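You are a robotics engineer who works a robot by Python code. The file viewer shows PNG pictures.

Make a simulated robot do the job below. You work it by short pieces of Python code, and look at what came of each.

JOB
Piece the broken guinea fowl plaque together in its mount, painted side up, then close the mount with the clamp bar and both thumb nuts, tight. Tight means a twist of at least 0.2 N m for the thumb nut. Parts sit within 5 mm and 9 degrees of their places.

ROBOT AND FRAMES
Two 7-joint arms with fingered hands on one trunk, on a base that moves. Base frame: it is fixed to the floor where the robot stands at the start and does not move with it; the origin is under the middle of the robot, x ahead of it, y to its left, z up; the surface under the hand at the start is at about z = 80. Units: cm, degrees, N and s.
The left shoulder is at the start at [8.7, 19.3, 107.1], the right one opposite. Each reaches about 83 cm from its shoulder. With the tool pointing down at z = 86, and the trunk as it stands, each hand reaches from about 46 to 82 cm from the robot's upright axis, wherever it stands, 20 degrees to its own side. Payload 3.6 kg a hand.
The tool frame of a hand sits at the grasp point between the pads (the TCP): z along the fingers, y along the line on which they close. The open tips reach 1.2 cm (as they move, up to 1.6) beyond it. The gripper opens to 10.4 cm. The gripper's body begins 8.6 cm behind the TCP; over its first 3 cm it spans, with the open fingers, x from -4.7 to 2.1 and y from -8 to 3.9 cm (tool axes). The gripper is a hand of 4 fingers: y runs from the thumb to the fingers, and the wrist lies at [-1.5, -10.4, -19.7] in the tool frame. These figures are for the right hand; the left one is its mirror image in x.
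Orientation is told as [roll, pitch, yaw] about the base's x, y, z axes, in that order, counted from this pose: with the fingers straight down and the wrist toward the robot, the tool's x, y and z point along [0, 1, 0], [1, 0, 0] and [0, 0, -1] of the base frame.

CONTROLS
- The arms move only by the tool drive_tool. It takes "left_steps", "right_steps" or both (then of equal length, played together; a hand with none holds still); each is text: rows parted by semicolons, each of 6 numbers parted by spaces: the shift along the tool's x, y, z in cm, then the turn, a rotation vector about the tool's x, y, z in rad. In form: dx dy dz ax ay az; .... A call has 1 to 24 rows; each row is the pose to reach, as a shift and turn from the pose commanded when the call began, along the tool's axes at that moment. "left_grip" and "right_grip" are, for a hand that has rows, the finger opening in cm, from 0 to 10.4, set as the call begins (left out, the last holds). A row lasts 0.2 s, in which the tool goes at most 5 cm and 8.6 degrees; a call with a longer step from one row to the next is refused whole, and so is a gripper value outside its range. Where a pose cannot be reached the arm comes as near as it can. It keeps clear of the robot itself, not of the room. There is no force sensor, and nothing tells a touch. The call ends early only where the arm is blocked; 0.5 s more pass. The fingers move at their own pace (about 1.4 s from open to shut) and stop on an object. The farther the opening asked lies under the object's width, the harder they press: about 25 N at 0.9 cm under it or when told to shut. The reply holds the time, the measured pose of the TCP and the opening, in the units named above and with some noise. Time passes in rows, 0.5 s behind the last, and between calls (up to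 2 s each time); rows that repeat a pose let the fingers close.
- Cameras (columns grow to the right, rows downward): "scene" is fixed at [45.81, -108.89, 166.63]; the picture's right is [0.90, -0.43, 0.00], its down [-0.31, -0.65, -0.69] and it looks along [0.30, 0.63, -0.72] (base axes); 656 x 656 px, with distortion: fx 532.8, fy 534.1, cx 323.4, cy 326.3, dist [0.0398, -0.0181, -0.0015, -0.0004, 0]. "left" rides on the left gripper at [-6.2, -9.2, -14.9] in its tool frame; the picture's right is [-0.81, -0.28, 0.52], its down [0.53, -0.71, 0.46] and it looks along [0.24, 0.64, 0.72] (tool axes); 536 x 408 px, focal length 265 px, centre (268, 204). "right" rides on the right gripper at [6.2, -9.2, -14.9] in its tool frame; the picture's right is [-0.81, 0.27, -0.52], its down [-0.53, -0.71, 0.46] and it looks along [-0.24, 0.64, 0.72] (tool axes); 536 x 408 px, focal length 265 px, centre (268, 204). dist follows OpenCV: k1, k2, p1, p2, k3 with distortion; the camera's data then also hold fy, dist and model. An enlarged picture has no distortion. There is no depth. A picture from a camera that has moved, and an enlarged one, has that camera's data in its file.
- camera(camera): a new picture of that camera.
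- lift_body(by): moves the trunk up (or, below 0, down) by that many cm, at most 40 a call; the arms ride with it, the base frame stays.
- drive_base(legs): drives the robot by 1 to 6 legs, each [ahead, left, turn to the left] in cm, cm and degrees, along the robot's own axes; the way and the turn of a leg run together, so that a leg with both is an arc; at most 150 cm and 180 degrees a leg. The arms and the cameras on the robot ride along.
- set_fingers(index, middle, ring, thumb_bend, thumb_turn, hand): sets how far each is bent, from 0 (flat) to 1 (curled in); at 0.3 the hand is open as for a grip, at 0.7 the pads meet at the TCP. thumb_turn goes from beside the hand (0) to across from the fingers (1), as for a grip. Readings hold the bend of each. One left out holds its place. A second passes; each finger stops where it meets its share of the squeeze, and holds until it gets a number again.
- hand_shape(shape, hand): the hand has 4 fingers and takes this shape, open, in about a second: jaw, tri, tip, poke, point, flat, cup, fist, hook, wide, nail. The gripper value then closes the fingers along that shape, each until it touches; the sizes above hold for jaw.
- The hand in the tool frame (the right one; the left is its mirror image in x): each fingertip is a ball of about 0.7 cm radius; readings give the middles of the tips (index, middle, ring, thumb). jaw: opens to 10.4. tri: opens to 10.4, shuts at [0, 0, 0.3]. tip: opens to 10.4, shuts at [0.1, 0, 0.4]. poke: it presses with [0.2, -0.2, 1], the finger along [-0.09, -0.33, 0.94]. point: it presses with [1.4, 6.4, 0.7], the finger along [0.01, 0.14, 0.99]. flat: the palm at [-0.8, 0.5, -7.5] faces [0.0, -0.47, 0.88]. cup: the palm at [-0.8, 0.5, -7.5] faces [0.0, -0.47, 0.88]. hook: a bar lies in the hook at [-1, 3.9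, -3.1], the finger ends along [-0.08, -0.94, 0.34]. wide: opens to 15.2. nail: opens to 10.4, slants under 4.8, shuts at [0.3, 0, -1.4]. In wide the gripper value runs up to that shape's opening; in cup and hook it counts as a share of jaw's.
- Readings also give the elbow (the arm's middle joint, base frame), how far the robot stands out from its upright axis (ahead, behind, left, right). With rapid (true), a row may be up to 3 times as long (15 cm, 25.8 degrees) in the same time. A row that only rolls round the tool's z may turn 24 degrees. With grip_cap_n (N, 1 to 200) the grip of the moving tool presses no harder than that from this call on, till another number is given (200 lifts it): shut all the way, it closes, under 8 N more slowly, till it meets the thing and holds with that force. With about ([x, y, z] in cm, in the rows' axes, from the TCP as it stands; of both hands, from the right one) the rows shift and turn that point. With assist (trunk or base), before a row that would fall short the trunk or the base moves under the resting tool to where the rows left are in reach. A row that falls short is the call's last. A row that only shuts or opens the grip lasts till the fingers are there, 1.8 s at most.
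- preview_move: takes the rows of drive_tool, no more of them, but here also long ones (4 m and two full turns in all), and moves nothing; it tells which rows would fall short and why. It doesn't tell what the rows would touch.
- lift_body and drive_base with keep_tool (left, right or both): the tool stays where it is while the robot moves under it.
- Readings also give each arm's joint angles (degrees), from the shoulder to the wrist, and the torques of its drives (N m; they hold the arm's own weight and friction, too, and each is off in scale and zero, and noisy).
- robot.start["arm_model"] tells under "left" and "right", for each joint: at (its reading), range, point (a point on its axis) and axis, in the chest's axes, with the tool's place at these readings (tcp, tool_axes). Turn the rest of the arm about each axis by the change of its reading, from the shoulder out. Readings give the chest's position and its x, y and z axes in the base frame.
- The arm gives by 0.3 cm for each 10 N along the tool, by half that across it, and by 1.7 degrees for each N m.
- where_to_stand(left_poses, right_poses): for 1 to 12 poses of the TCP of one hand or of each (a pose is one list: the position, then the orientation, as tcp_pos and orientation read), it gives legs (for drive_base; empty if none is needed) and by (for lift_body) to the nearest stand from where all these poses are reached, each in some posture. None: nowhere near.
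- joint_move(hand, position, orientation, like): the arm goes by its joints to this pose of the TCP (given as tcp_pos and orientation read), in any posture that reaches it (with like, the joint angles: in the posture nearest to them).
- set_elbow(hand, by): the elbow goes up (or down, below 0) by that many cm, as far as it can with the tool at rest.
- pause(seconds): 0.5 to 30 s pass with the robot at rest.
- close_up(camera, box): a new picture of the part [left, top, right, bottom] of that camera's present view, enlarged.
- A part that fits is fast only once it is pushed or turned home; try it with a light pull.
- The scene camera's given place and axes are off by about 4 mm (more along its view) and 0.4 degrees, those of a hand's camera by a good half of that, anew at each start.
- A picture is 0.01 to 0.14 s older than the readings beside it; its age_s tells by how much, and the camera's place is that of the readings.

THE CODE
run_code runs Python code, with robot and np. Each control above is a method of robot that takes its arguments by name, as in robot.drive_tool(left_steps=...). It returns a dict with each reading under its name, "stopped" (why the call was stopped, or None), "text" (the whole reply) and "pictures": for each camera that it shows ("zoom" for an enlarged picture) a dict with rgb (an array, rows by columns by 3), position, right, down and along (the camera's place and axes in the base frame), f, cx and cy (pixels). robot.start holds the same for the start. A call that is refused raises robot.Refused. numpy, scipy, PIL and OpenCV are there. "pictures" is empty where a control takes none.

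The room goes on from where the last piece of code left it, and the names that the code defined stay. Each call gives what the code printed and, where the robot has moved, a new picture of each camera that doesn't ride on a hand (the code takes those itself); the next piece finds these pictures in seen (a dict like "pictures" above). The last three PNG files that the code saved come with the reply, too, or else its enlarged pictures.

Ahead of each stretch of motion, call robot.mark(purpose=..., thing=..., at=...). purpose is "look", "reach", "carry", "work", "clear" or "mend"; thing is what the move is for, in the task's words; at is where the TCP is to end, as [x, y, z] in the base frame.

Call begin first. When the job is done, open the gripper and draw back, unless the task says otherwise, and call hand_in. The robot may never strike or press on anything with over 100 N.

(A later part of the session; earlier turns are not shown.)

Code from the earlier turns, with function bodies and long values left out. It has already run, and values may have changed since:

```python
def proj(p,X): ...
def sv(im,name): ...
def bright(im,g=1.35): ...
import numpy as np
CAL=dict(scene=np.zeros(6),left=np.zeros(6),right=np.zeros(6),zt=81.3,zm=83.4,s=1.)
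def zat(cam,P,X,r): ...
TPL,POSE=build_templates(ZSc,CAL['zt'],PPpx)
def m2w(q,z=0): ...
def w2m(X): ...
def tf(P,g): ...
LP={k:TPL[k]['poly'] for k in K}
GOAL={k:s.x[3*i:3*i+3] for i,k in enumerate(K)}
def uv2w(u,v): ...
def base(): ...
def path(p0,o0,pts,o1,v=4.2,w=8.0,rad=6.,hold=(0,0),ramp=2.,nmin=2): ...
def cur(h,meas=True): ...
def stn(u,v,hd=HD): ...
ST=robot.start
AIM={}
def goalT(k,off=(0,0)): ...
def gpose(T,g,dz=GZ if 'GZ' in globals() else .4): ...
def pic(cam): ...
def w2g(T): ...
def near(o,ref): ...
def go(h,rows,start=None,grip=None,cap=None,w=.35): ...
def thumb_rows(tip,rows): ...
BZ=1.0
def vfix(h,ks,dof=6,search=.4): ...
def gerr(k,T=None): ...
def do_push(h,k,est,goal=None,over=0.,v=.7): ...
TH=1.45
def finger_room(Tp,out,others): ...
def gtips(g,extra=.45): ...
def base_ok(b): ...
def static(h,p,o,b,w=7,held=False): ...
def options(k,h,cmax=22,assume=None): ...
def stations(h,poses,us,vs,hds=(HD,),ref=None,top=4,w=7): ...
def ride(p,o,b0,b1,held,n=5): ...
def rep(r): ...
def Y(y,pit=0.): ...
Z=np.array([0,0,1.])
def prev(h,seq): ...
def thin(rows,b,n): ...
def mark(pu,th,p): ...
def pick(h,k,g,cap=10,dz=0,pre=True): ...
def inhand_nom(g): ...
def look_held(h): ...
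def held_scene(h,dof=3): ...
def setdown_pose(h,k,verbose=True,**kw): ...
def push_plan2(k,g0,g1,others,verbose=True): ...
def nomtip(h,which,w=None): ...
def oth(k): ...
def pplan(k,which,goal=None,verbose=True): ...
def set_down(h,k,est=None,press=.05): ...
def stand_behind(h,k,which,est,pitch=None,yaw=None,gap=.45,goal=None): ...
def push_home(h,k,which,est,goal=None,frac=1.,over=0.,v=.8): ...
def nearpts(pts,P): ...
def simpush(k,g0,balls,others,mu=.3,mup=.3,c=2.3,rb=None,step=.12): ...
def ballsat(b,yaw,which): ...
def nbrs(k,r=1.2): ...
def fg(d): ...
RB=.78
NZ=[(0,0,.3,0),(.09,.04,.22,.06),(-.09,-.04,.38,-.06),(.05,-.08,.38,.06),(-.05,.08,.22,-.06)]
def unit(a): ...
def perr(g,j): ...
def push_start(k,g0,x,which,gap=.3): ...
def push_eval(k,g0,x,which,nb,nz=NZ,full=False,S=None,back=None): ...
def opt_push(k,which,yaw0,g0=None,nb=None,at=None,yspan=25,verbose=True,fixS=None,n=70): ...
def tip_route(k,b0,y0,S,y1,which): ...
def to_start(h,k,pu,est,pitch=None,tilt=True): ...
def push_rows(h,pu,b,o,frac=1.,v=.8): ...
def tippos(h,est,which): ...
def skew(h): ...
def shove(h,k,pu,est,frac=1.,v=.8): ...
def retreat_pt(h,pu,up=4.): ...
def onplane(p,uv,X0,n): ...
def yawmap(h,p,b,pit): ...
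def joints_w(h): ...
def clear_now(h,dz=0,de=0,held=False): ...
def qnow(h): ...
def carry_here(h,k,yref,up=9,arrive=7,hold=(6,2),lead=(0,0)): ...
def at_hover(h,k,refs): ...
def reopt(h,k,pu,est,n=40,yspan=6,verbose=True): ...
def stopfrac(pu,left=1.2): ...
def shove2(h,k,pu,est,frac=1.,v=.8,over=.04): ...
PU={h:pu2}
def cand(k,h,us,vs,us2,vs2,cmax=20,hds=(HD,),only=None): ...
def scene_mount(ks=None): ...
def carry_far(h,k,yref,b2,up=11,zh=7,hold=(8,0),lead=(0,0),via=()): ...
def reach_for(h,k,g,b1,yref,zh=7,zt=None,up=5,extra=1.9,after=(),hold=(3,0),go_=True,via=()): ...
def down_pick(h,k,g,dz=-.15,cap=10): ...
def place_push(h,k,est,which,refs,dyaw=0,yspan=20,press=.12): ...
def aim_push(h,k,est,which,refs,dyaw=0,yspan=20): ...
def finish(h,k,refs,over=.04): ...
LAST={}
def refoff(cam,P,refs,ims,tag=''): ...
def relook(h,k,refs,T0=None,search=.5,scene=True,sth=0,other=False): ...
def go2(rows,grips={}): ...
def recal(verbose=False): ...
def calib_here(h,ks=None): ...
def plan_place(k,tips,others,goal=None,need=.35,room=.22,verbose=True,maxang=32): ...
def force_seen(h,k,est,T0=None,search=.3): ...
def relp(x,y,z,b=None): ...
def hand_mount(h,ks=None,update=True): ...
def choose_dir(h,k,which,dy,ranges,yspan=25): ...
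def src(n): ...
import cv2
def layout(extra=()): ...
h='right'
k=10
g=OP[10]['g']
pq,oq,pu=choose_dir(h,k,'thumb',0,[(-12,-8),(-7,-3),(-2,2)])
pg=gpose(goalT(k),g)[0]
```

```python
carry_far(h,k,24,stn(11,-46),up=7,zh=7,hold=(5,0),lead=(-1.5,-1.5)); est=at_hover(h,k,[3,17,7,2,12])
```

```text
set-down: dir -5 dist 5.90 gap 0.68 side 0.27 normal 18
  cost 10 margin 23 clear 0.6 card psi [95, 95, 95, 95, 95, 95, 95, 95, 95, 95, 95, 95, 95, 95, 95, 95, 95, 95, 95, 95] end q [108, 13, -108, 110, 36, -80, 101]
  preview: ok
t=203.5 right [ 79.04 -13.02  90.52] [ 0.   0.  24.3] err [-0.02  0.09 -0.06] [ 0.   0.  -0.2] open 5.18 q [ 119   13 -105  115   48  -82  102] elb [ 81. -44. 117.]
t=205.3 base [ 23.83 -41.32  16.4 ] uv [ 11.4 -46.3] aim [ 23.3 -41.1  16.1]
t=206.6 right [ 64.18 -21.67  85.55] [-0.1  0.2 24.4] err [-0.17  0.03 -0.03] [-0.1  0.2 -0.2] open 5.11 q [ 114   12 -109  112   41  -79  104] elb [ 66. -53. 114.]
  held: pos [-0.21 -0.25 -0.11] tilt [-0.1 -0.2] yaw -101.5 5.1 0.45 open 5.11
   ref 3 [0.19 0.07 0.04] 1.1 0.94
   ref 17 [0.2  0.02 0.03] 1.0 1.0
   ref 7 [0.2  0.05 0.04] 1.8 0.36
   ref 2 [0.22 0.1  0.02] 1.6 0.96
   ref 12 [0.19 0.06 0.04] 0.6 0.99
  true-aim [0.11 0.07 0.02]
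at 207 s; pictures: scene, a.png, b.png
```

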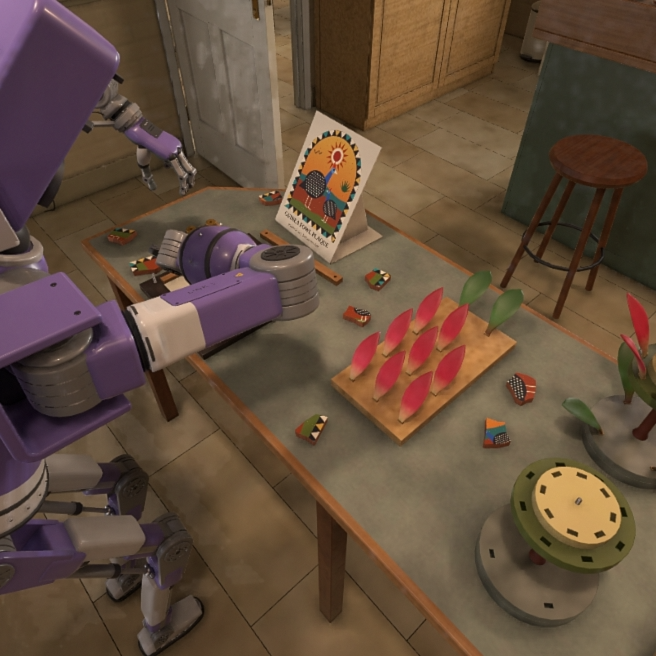

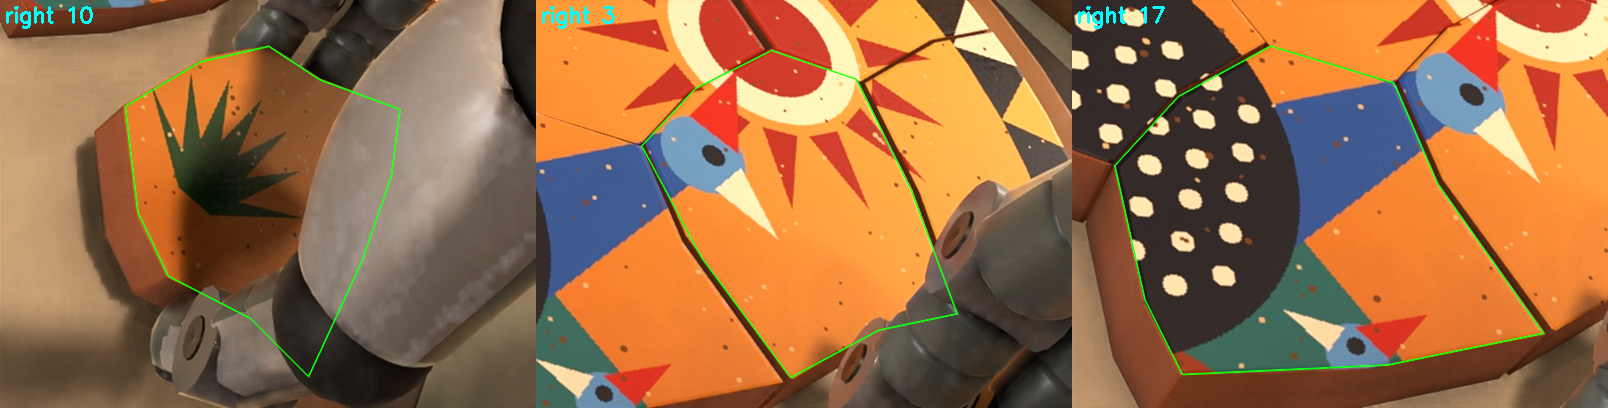

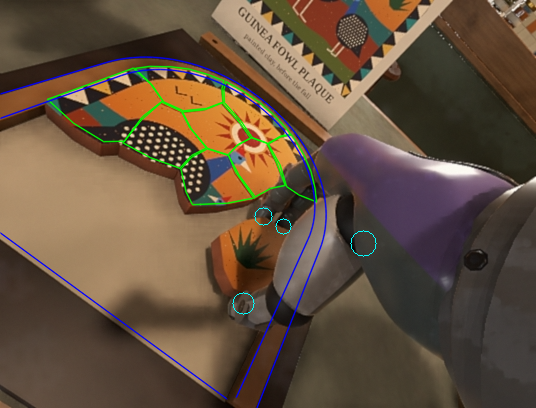

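```python
refs=[3,17,2,12,7]; est,pu,fr=place_push(h,k,est,'thumb',refs)
```

```text
set-down: dir -5 dist 6.05 gap 0.70 side 0.27 normal 18
t=207.9 right [ 64.2  -21.77  83.41] [ 0.3 -0.1 25.7] err [-0.17  0.04  0.02] [ 0.2  0.  -0.4] open 5.12 q [ 111   12 -111  111   37  -77  104] elb [ 66. -53. 113.]
t=209.4 right [ 64.19 -21.74  83.47] [ 0.3 -0.1 25.7] err [-0.18  0.07  0.08] [ 0.2  0.  -0.4] open 6.39 q [ 111   12 -111  111   37  -77  104] elb [ 66. -53. 113.]
[[0.87, 3.95, 0.38], [-0.75, 3.93, 0.38], [-2.5, -0.68, -5.53], [-0.06, -4.13, 0.26]]
   ref 3 [0.09 0.03 0.02] 0.0 1.2 0.88
   ref 17 [ 0.11 -0.03  0.01] -0.0 0.9 1.0
   ref 2 [ 0.12  0.04 -0.  ] -0.0 1.6 0.96
   ref 12 [0.09 0.01 0.02] 0.1 0.6 0.99
   ref 7 [0.01 0.   0.06] -0.1 2.2 0.42
   hand  [-0.55 -6.28  0.11] dz -0.22 5.2 0.47 
  shard 10 off goal [-0.57 -6.26  0.12] hand true-aim [-0.09  0.08  0.1 ]
  push thumb: start [6.35 3.19] end [6.88 9.75] yaw 25.7 cost 0.15 -> [[0.05, 0.03, -2.12], [0.04, 0.09, -1.94], [0.07, -0.04, -2.31]] squeeze 0.00 {}
t=210.8 right [ 63.12 -20.57  84.47] [ -0.1 -15.3  25.8] err [-0.25  0.03  0.02] [ 0.2  0.2 -0.3] open 6.34 q [ 109    7 -116  116   20  -89  115] elb [ 65. -51. 111.]
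   ref 3 [ 0.12 -0.05 -0.02] -0.1 1.9 0.63
   ref 17 [ 0.16 -0.1  -0.03] -0.1 1.1 0.96
   ref 2 [ 0.19 -0.03 -0.04] -0.1 2.1 0.94
   ref 12 [ 0.12 -0.08 -0.02] 0.0 1.0 0.98
   hand  [-0.67 -6.48 -0.47] dz 0.05 4.7 0.35 
  shard 10 off goal [-0.57 -6.33 -0.51] hand true-aim [-0.1  -0.03 -0.01]
  tip along -0.03 across -0.11 height 0.90
t=212.8 right [ 68.7  -19.57  84.6 ] [ -0.2 -15.2  25.8] err [0.01 0.04 0.05] [-0.1  0.3 -0.2] open 6.31 q [ 111   10 -115  108   21  -79  110] elb [ 66. -52. 113.]
  expected [ 0.16 -1.23 -6.28]
   ref 3 [0.15 0.   0.04] -0.0 2.4 0.89
   ref 17 [ 0.14 -0.05  0.04] -0.0 1.1 1.0
   ref 2 [0.15 0.03 0.03] -0.0 1.7 0.96
   ref 12 [ 0.14 -0.01  0.04] 0.1 0.7 0.99
   hand  [ -0.21  -1.64 -13.63] dz 0.01 5.3 0.24 (not used)
   left ref 3 [ 0.04  0.04 -0.02] 0.1 2.9 0.84
   left ref 17 [ 0.05 -0.03 -0.02] 0.1 1.7 1.0
   left ref 2 [ 0.07  0.02 -0.07] 0.0 2.0 0.97
   left ref 12 [ 0.03  0.01 -0.03] 0.2 0.7 0.99
   left ref 7 [ 0.02  0.04 -0.02] 0.0 3.5 0.45
   other [ -0.12  -1.47 -12.6 ] 3.9 0.7
  shard 10 off goal [ -0.12  -1.47 -12.6 ] hand true-aim [0.15 0.03 0.08]
  go on: tip gap -0.36, end shifted by [1.08 0.16], cost 0.65 -> 0.21, pred [-0.02  0.02 -3.87]
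at 213 s; pictures: scene, a.png
```

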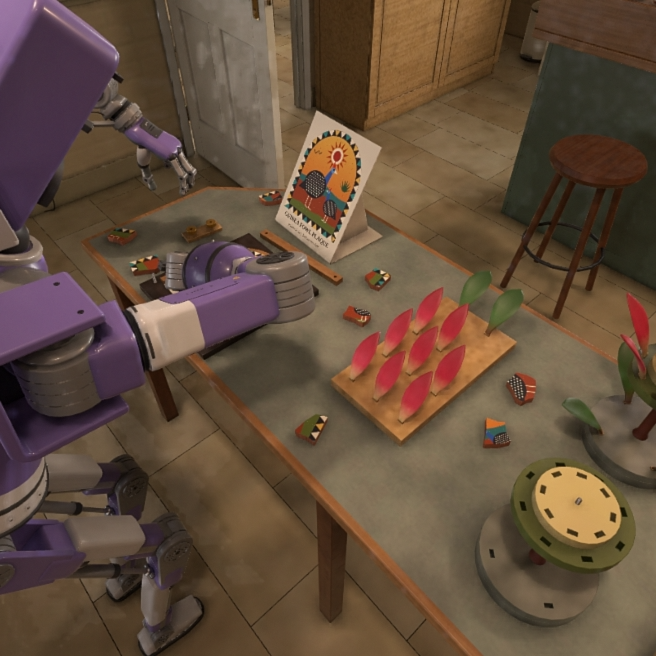

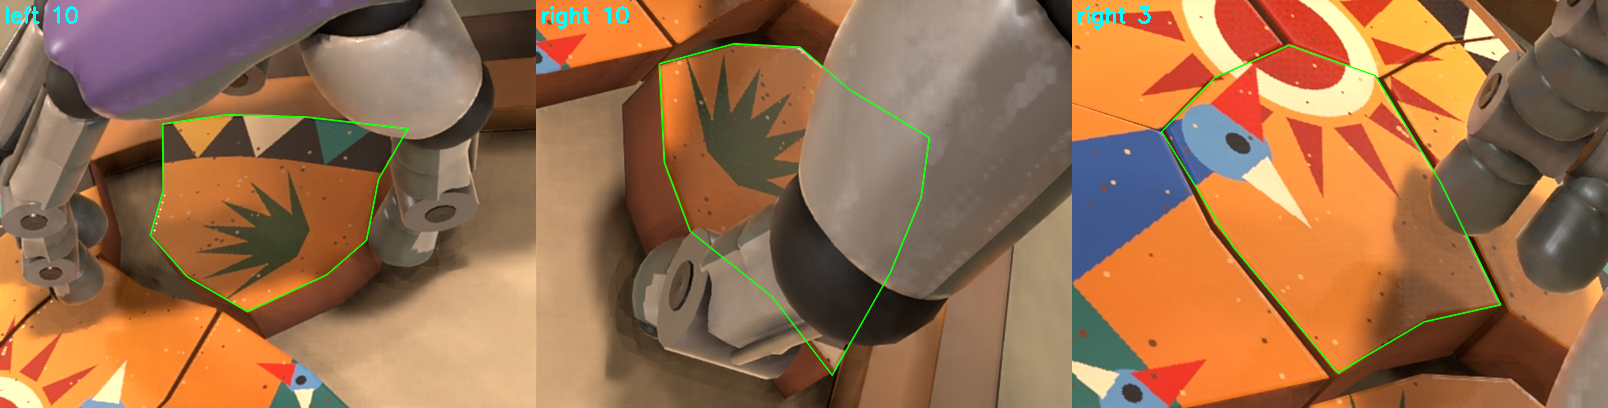

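```python
pu=LAST['pu']; print(pu['S'],pu['E'],pu['yaw']); circ=lambda c,r:c+r*np.c_[np.cos(np.linspace(0,6.283,30)),np.sin(np.linspace(0,6.283,30))]
tp=w2m(tippos(h,LAST['est'],'thumb')); print(tp,tippos(h,LAST['est'],'thumb'), w2g(POSE[10]))
sv(layout([(circ(pu['S'],RB),(0,0,255)),(circ(pu['E'],RB),(0,150,0)),(circ(tp,RB),(255,0,255))]),'a.png')
Pl=pic('left'); sv(zat('left',Pl,POSE[10][1],7)['rgb'] if isinstance(zat('left',Pl,POSE[10][1],7),dict) else Pl['rgb'],'b.png')
```

```text
[6.7893092  8.45053512] [7.95783913 9.90885478] 25.79999999999999
[6.78544313 8.81519638] [ 65.40659934 -21.23857562  83.28602872] [ 7.71030946 12.15484203 -0.21115151]
at 213 s; pictures: a.png, b.png
```

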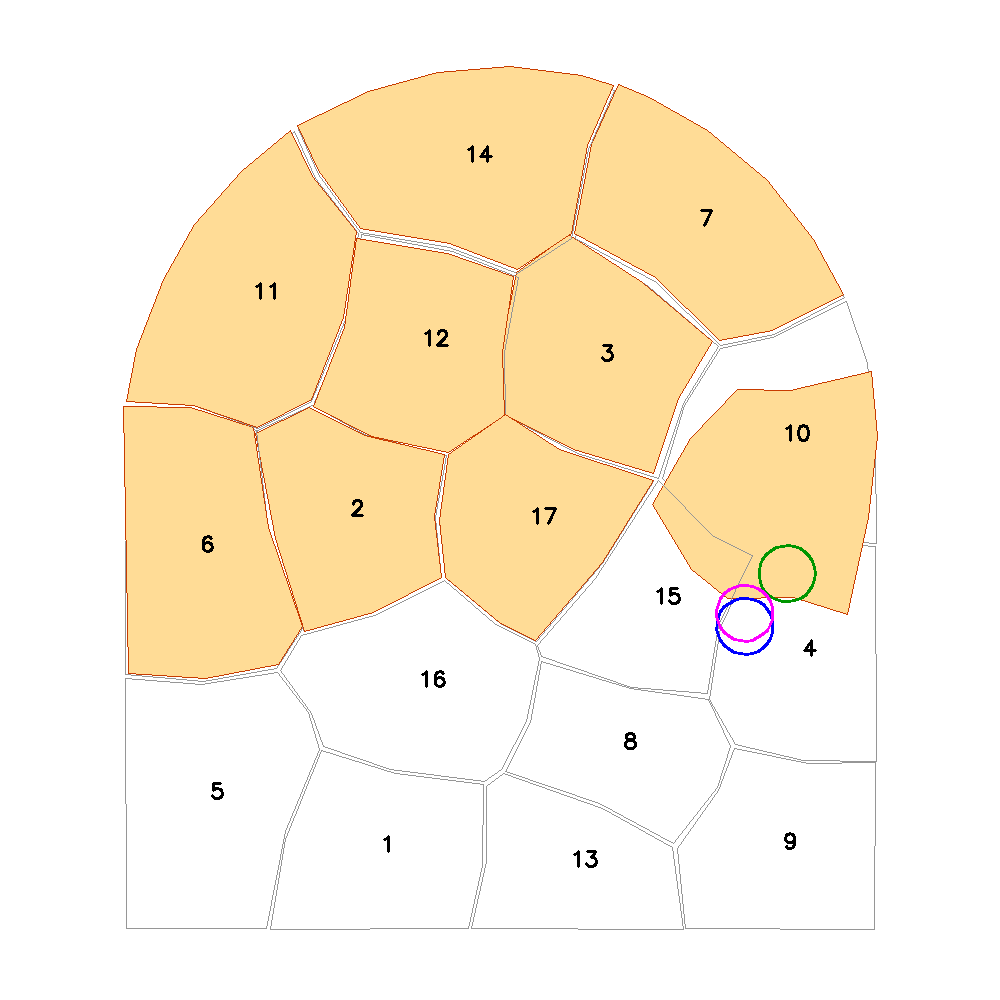

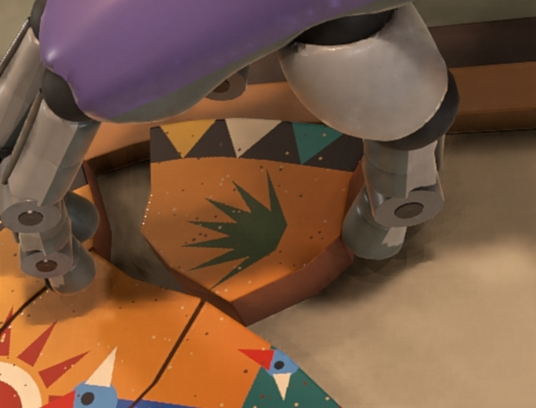

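```python
print(ST.keys()); print(ST[h].get('tips') if isinstance(ST[h],dict) else ST[h]); print(nomtip(h,'thumb'))
est=LAST['est']
pu2=opt_push(k,'thumb',near(est[1],AIM[h][1][2])[2],at=tp,yspan=3)
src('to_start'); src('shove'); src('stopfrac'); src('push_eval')
```

```text
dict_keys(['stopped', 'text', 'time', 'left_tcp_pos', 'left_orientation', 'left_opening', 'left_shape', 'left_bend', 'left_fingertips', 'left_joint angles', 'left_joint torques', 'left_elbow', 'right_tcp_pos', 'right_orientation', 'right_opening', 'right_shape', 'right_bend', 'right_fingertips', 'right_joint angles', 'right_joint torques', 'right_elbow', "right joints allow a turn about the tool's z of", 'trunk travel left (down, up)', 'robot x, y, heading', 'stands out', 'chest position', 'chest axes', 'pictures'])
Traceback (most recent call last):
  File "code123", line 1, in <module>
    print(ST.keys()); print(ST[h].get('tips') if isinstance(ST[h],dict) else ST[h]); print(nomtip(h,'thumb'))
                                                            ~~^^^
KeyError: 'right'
at 213 s; pictures: none, as the robot has not moved
```

```python
print(ST['right_fingertips'],ST['right_bend']); print(nomtip(h,'thumb'))
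est=LAST['est']
pu2=opt_push(k,'thumb',near(est[1],AIM[h][1][2])[2],at=tp,yspan=3)
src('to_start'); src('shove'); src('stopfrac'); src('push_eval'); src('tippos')
```

```text
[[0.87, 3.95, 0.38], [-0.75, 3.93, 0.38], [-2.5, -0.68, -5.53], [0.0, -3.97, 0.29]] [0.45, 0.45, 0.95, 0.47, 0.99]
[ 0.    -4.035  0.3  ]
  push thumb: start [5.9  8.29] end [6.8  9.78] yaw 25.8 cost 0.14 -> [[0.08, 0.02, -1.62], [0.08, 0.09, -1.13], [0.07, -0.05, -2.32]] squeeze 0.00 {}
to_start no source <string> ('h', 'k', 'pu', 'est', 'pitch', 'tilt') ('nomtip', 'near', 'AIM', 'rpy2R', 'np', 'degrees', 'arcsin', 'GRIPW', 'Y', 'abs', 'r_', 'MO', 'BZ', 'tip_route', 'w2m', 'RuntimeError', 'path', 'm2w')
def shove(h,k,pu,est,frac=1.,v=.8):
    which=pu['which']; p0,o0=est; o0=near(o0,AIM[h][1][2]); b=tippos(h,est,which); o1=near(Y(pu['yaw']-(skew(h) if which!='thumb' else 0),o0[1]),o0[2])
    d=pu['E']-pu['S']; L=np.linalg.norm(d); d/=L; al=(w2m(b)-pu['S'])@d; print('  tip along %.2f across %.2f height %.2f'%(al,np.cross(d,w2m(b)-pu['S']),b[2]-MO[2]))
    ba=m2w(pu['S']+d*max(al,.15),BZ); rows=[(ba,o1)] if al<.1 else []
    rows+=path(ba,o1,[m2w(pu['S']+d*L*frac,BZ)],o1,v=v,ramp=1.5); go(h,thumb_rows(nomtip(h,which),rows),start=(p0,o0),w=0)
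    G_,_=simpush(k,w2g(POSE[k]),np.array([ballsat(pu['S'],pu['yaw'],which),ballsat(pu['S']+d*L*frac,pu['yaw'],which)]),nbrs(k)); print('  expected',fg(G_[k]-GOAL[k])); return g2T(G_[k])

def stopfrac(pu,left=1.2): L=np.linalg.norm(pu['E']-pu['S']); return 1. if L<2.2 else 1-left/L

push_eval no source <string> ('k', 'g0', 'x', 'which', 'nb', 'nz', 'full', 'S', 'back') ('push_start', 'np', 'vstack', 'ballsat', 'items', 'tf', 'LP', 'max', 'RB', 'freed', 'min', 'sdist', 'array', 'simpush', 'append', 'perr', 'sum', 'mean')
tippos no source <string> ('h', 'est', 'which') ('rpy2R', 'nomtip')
at 213 s; pictures: none, as the robot has not moved
```

```python
nb=nbrs(k); g0=w2g(POSE[k]); print(NZ)
def trystroke(pts,which='thumb',yaw=25.8,nz=None):
    res=[]
    for d in ([0,0,0],[.1,0,0],[-.1,0,0],[0,.1,0],[0,-.1,0]):
        B=np.array([ballsat(np.array(p)+d[:2],yaw,which) for p in pts]); G_,sq=simpush(k,g0,B,nb)
        res.append((fg(G_[k]-GOAL[k]).tolist(),np.round(sq,2).tolist(),{j:fg(G_[j]-nb[j]).tolist() for j in nb if np.abs(fg(G_[j]-nb[j])*[1,1,.05]).max()>.06}))
    return res
for pts in ([(6.79,8.45),(7.96,9.91)],[(8.3,8.3),(8.4,9.97)],[(8.8,8.1),(8.8,10.03)],[(9.2,8.0),(9.1,10.03)],[(5.9,8.29),(6.8,9.78)]):
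    print(pts)
    try:
        for r in trystroke(pts)[:4]: print('    ',r)
    except Exception as e: print(e, type(nb)); break
```

```text
[(0, 0, 0.3, 0), (0.09, 0.04, 0.22, 0.06), (-0.09, -0.04, 0.38, -0.06), (0.05, -0.08, 0.38, 0.06), (-0.05, 0.08, 0.22, -0.06)]
[(6.79, 8.45), (7.96, 9.91)]
     ([-0.01, 0.02, -3.93], 0, {})
     ([0.01, 0.01, -3.55], 0, {})
     ([-0.04, 0.03, -4.34], 0, {})
     ([-0.03, 0.12, -3.52], 0, {})
[(8.3, 8.3), (8.4, 9.97)]
     ([-0.26, -0.05, -3.12], 0.0, {17: [-0.03, 0.02, 1.32]})
     ([-0.26, -0.07, -2.0], 0, {})
     ([-0.26, -0.03, -4.2], 0, {3: [-0.06, 0.05, -1.32], 17: [-0.03, 0.03, 1.48]})
     ([-0.29, 0.05, -2.36], 0, {17: [-0.03, 0.02, 1.28]})
[(8.8, 8.1), (8.8, 10.03)]
     ([-0.27, -0.08, 1.86], 0, {})
     ([-0.27, -0.1, 2.8], 0, {})
     ([-0.26, -0.06, 0.87], 0, {})
     ([-0.25, 0.01, 2.34], 0, {})
[(9.2, 8.0), (9.1, 10.03)]
     ([-0.28, -0.13, 4.27], 0, {})
     ([-0.29, -0.15, 4.8], 0, {})
     ([-0.28, -0.12, 3.74], 0, {})
     ([-0.26, -0.04, 4.19], 0, {7: [-0.02, 0.05, 1.29]})
[(5.9, 8.29), (6.8, 9.78)]
     ([0.08, 0.03, -1.8], 0, {})
     ([0.09, 0.06, -1.49], 0, {})
     ([0.08, -0.01, -2.12], 0, {})
     ([0.09, 0.12, -1.0], 0, {})
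at 213 s; pictures: none, as the robot has not moved
```

```python
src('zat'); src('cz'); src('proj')
def showtip(cam,X,r=4.5,ks=(),balls=(),off=np.zeros(3)):
    P=pic(cam); z=zat(cam,P,X,r); im=np.ascontiguousarray(z['rgb']).copy(); im=cv2.resize(im,None,fx=2,fy=2,interpolation=cv2.INTER_CUBIC)
    for j in ks:
        Q=np.array([m2w(p,0) for p in tf(LP[j],w2g(POSE[j]))]); 
        for zz,c in ((CAL['zm'],(0,255,0)),(CAL['zm']-TH,(0,160,255))):
            Q[:,2]=zz; cv2.polylines(im,[np.round(proj(z,Q-off)*2+.5).astype(np.int32)],True,c,1)
    for b in balls:
        c=proj(z,(b-off)[None])[0]; rr=RB*z['f']/((b-z['position'])@z['along']); cv2.circle(im,tuple(np.round(c*2+.5).astype(int).tolist()),int(rr*2),(255,0,255),1)
    return im
tb=tippos(h,est,'thumb')
sv(bright(showtip('left',tb,3,[10],[tb]),1.3),'a.png'); sv(bright(showtip('right',tb,3,[10],[tb],off=est[0]-cur(h)[0]),1.3),'b.png')
```

```text
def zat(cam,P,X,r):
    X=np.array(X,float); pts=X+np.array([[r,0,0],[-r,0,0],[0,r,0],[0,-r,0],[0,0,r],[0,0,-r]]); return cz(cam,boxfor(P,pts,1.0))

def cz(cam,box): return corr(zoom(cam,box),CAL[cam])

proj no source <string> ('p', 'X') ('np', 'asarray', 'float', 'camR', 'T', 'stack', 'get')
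at 213 s; pictures: a.png, b.png
```

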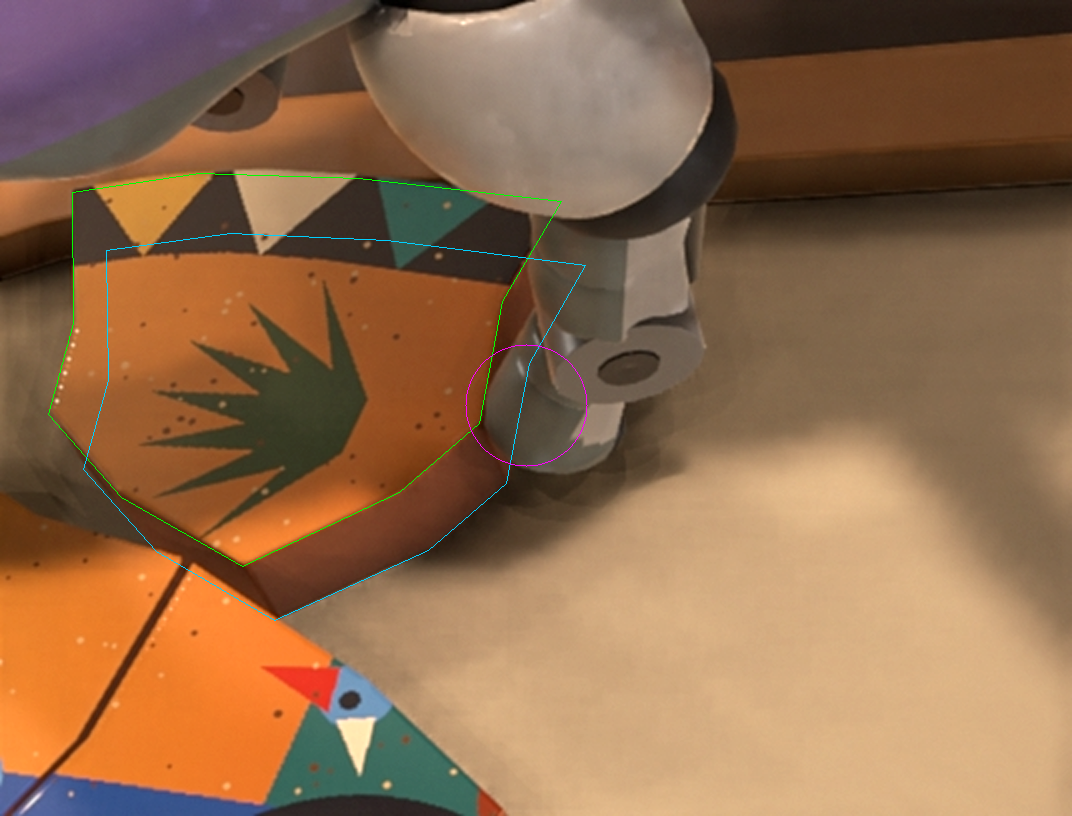

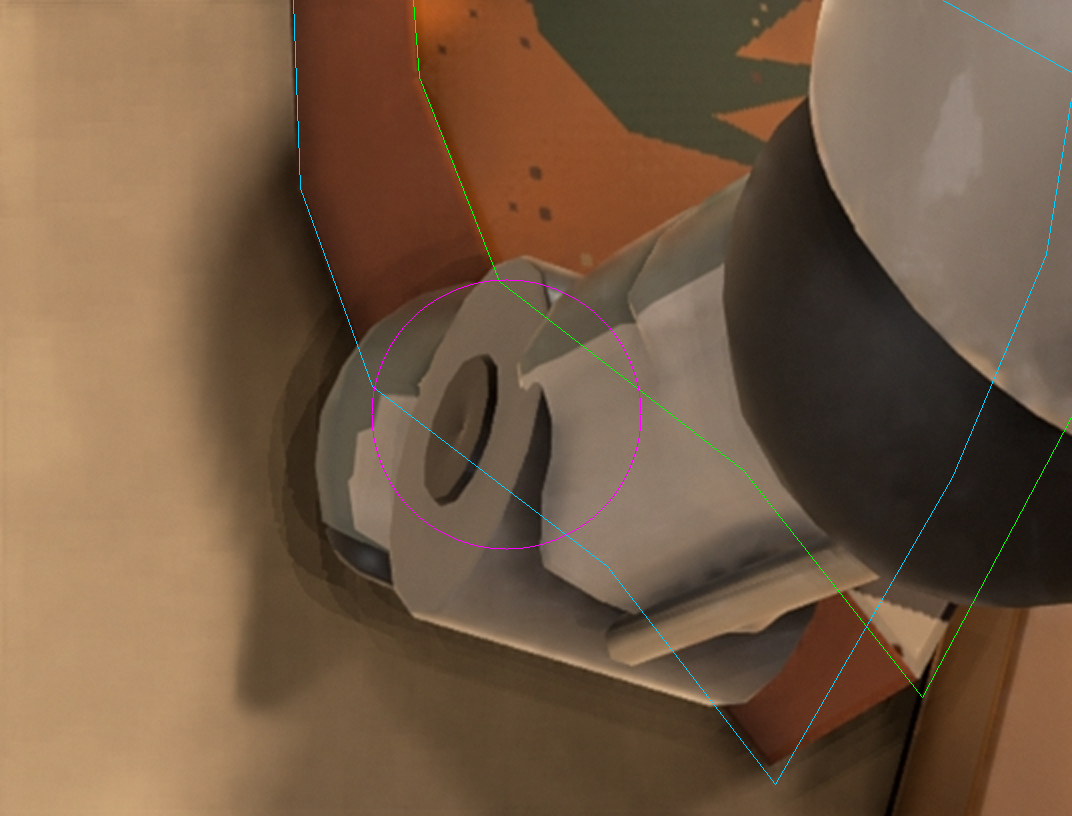

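```python
LAST['pu']['E']=np.array([8.05,9.92]); Tn=shove2(h,k,LAST['pu'],LAST['est'],over=0.0); est=relook(h,k,refs,T0=Tn,search=.4,other=True); LAST['est']=est
tb=tippos(h,est,'thumb'); sv(bright(showtip('left',POSE[10][1],4.5,[10,3,17],[tb]),1.3),'b.png')
```

```text
t=214.0 right [ 70.08 -20.49  84.52] [ -0.1 -15.3  25.8] err [-0.34 -0.01  0.07] [ 0.   0.2 -0.2] open 6.7 q [ 112   12 -116  108   21  -76  109] elb [ 66. -53. 113.]
  expected [ 0.    0.02 -3.75]
   ref 3 [ 0.08  0.02 -0.05] 0.0 1.3 0.96
   ref 17 [ 0.1  -0.05 -0.04] 0.0 1.1 1.0
   ref 2 [ 0.11  0.01 -0.05] -0.0 1.6 0.97
   ref 12 [ 0.07 -0.02 -0.04] 0.1 0.6 0.99
   ref 7 [ 0.03  0.01 -0.04] -0.1 2.0 0.51
   hand  [-0.06 -0.15 -4.8 ] dz -0.05 3.7 0.49 
   left ref 3 [ 0.05  0.03 -0.04] 0.1 2.0 0.97
   left ref 17 [ 0.05 -0.03 -0.02] 0.1 1.4 1.0
   left ref 2 [ 0.07  0.02 -0.07] 0.1 1.7 0.98
   left ref 12 [ 0.01  0.02 -0.  ] 0.2 0.7 0.99
   left ref 7 [ 0.01  0.05 -0.01] -0.0 3.4 0.52
   other [-0.08 -0.17 -4.43] 4.2 0.71
  shard 10 off goal [-0.07 -0.14 -4.56] hand true-aim [-0.28 -0.01  0.06]
at 214 s; pictures: scene, a.png, b.png
```

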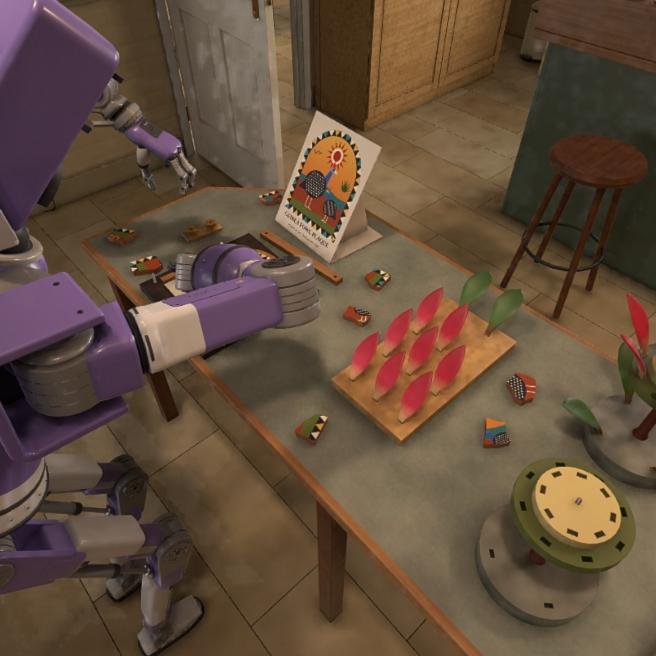

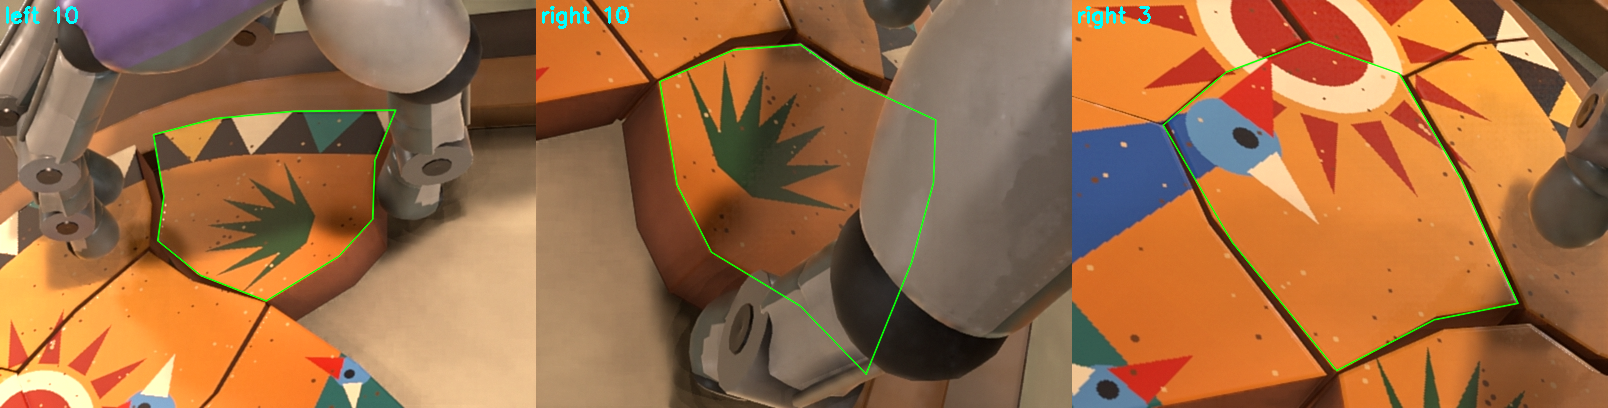

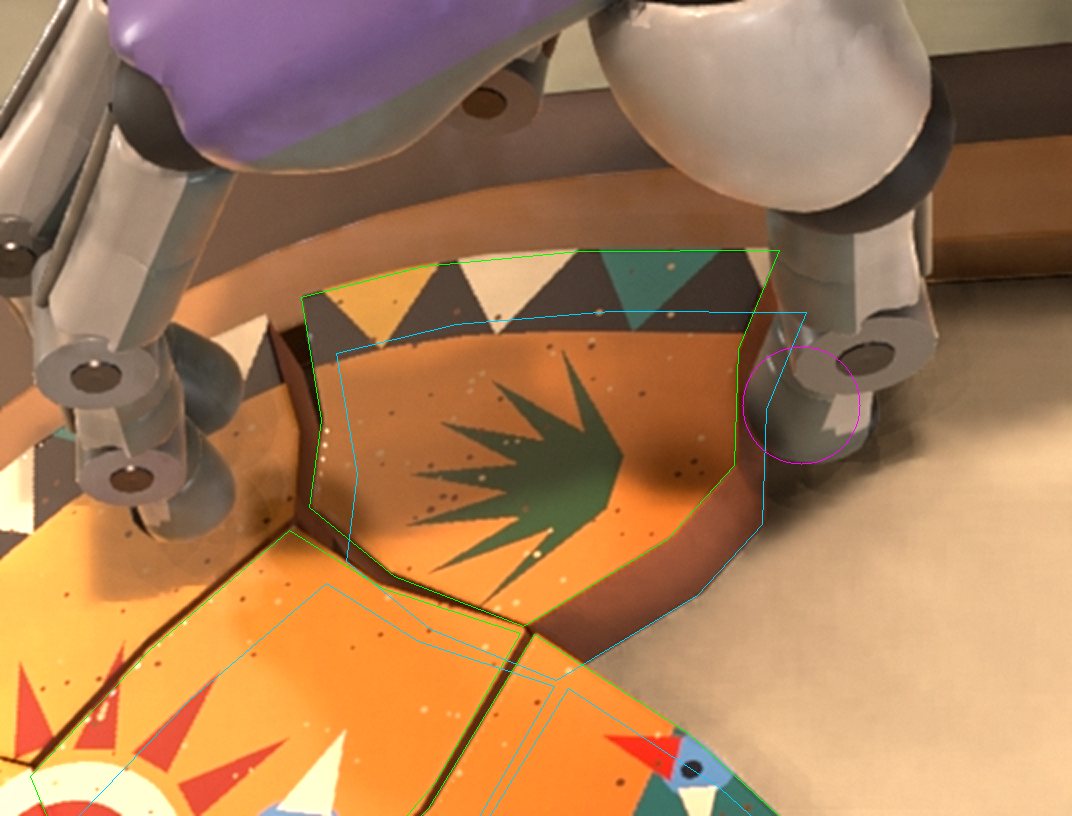

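```python
st_=(AIM[h][0]+[.02,0,.05],AIM[h][1]); b=tippos(h,st_,'thumb'); print(w2m(b),b[2])
rows=path(b,st_[1],[m2w([8.15,9.3],BZ),m2w([9.25,9.3],BZ),m2w([9.25,10.15],BZ)],st_[1],v=.55,rad=.3,ramp=1.5); print(len(rows))
go(h,thumb_rows(nomtip(h,'thumb'),rows),start=st_,w=0); PU[h]=dict(PU[h],S=np.array([9.25,9.3]),E=np.array([9.25,10.15]))
est=relook(h,k,refs,search=.3,other=True); LAST['est']=est
tb=tippos(h,est,'thumb'); sv(bright(showtip('left',POSE[10][1],4.5,[10,3,17],[tb]),1.3),'b.png')
```

```text
[ 8.0598794  10.15825726] 83.13352304985311
7
t=215.7 right [ 70.51 -21.58  84.52] [ -0.2 -15.3  25.8] err [-0.19  0.06  0.02] [-0.1  0.2 -0.2] open 6.71 q [ 112   14 -116  109   20  -76  109] elb [ 66. -54. 113.]
   ref 3 [ 0.14  0.04 -0.03] -0.0 1.0 0.97
   ref 17 [ 0.15 -0.03 -0.02] -0.0 1.1 0.99
   ref 2 [ 0.16  0.03 -0.03] -0.0 1.6 0.96
   ref 12 [ 0.13  0.   -0.02] 0.1 0.6 0.99
   ref 7 [ 0.14  0.04 -0.04] -0.0 2.2 0.64
   hand  [-0.1  -0.22 -3.82] dz 0.07 3.9 0.62 
   left ref 3 [ 0.07  0.03 -0.07] 0.1 1.7 0.98
   left ref 17 [ 0.06 -0.03 -0.03] 0.1 1.1 1.0
   left ref 2 [ 0.07  0.02 -0.06] 0.0 1.9 0.98
   left ref 12 [ 0.02  0.02 -0.01] 0.2 0.7 0.99
   left ref 7 [ 0.01  0.05 -0.01] -0.0 3.4 0.59
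   other [-0.1  -0.07 -4.01] 4.5 0.7
  shard 10 off goal [-0.09 -0.06 -3.93] hand true-aim [-0.06  0.07  0.  ]
at 216 s; pictures: scene, a.png, b.png
```

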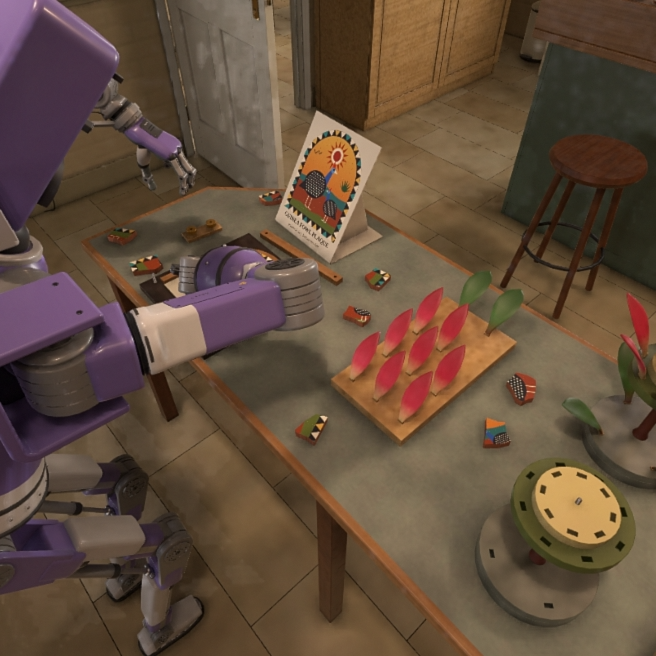

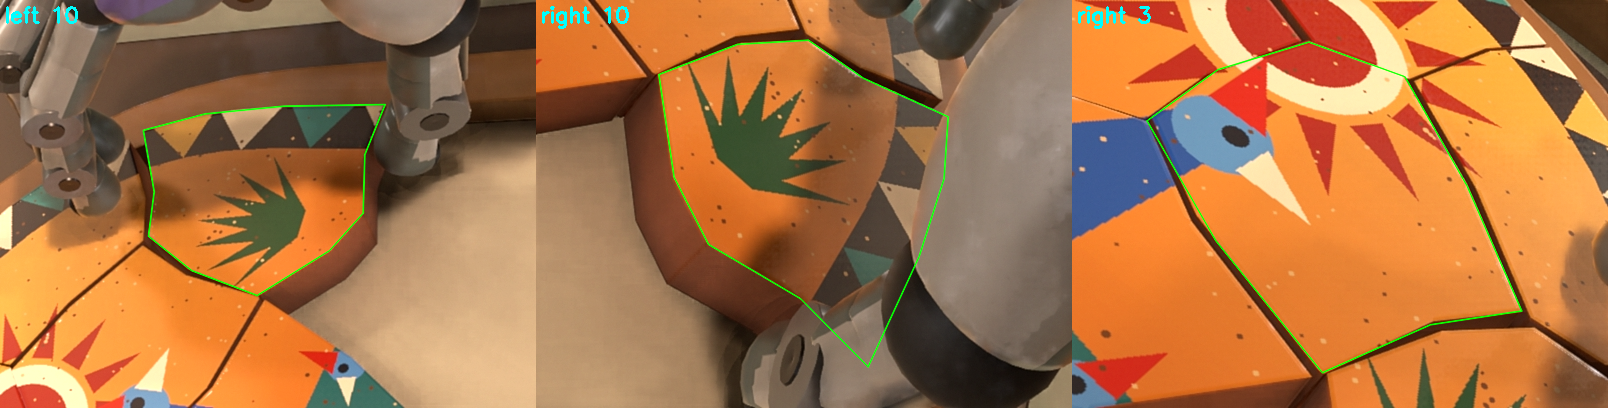

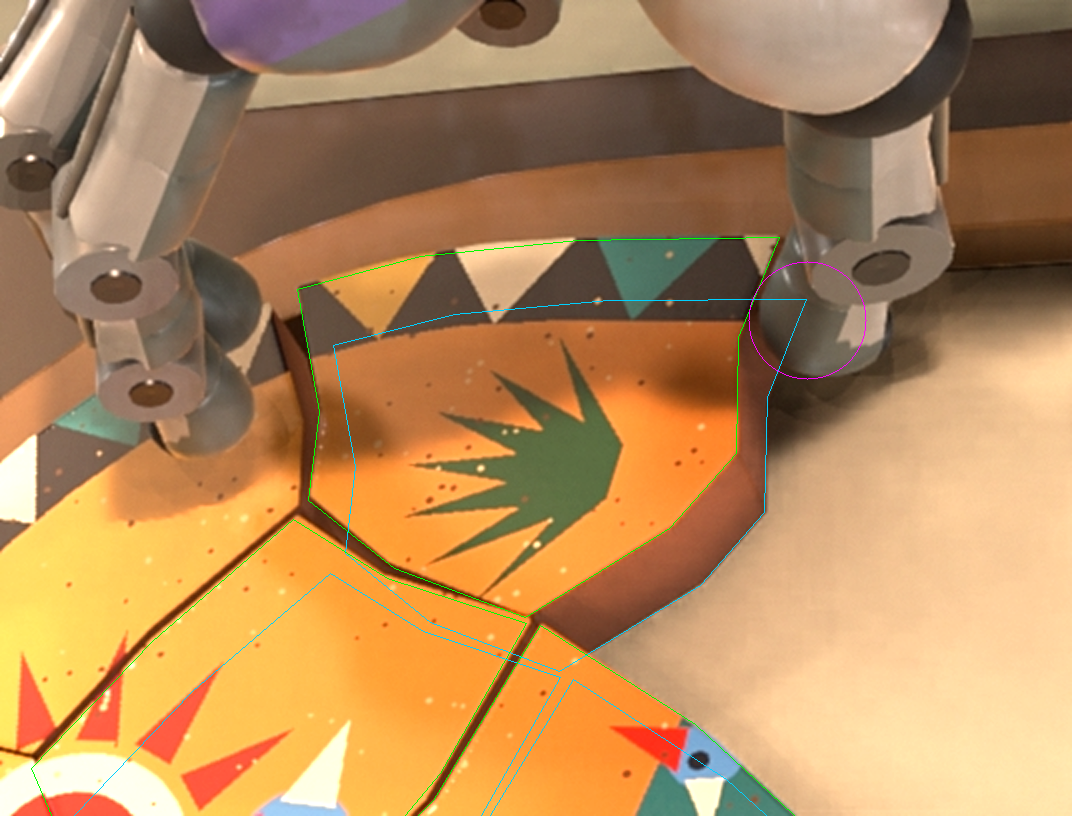

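```python
Pl=pic('left'); Pr=pic('right')
def big(cam,P,X,r,g=1.4): return bright(cv2.resize(np.ascontiguousarray(zat(cam,P,X,r)['rgb']),None,fx=1.8,fy=1.8,interpolation=cv2.INTER_CUBIC),g)
sv(np.hstack([big('left',Pl,m2w([8.5,16.5],1.45),2.5),big('left',Pl,m2w([5,13.5],1.45),2.5)]),'a.png')
sv(np.hstack([big('right',Pr,m2w([8.0,16.5],1.45),2.5),big('right',Pr,m2w([5,13.5],1.45),2.5)]),'b.png')
hand_mount('left'); sv(layout(),'c.png')
```

```text
in the mount (left camera, offset [0.03 0.04 0.  ]): 2 [-0.03, -0.04, 1.0]; 3 [-0.13, 0.11, 0.49]; 6 [-0.02, 0.05, 1.04]; 7 [-0.01, 0.14, -0.16]; 10 [-0.07, -0.05, -4.03]; 11 [-0.05, 0.03, 0.66]; 12 [-0.08, -0.04, 1.11]; 14 [-0.02, 0.13, 0.16]; 17 [-0.07, 0.03, 0.04]
at 216 s; pictures: a.png, b.png, c.png
```

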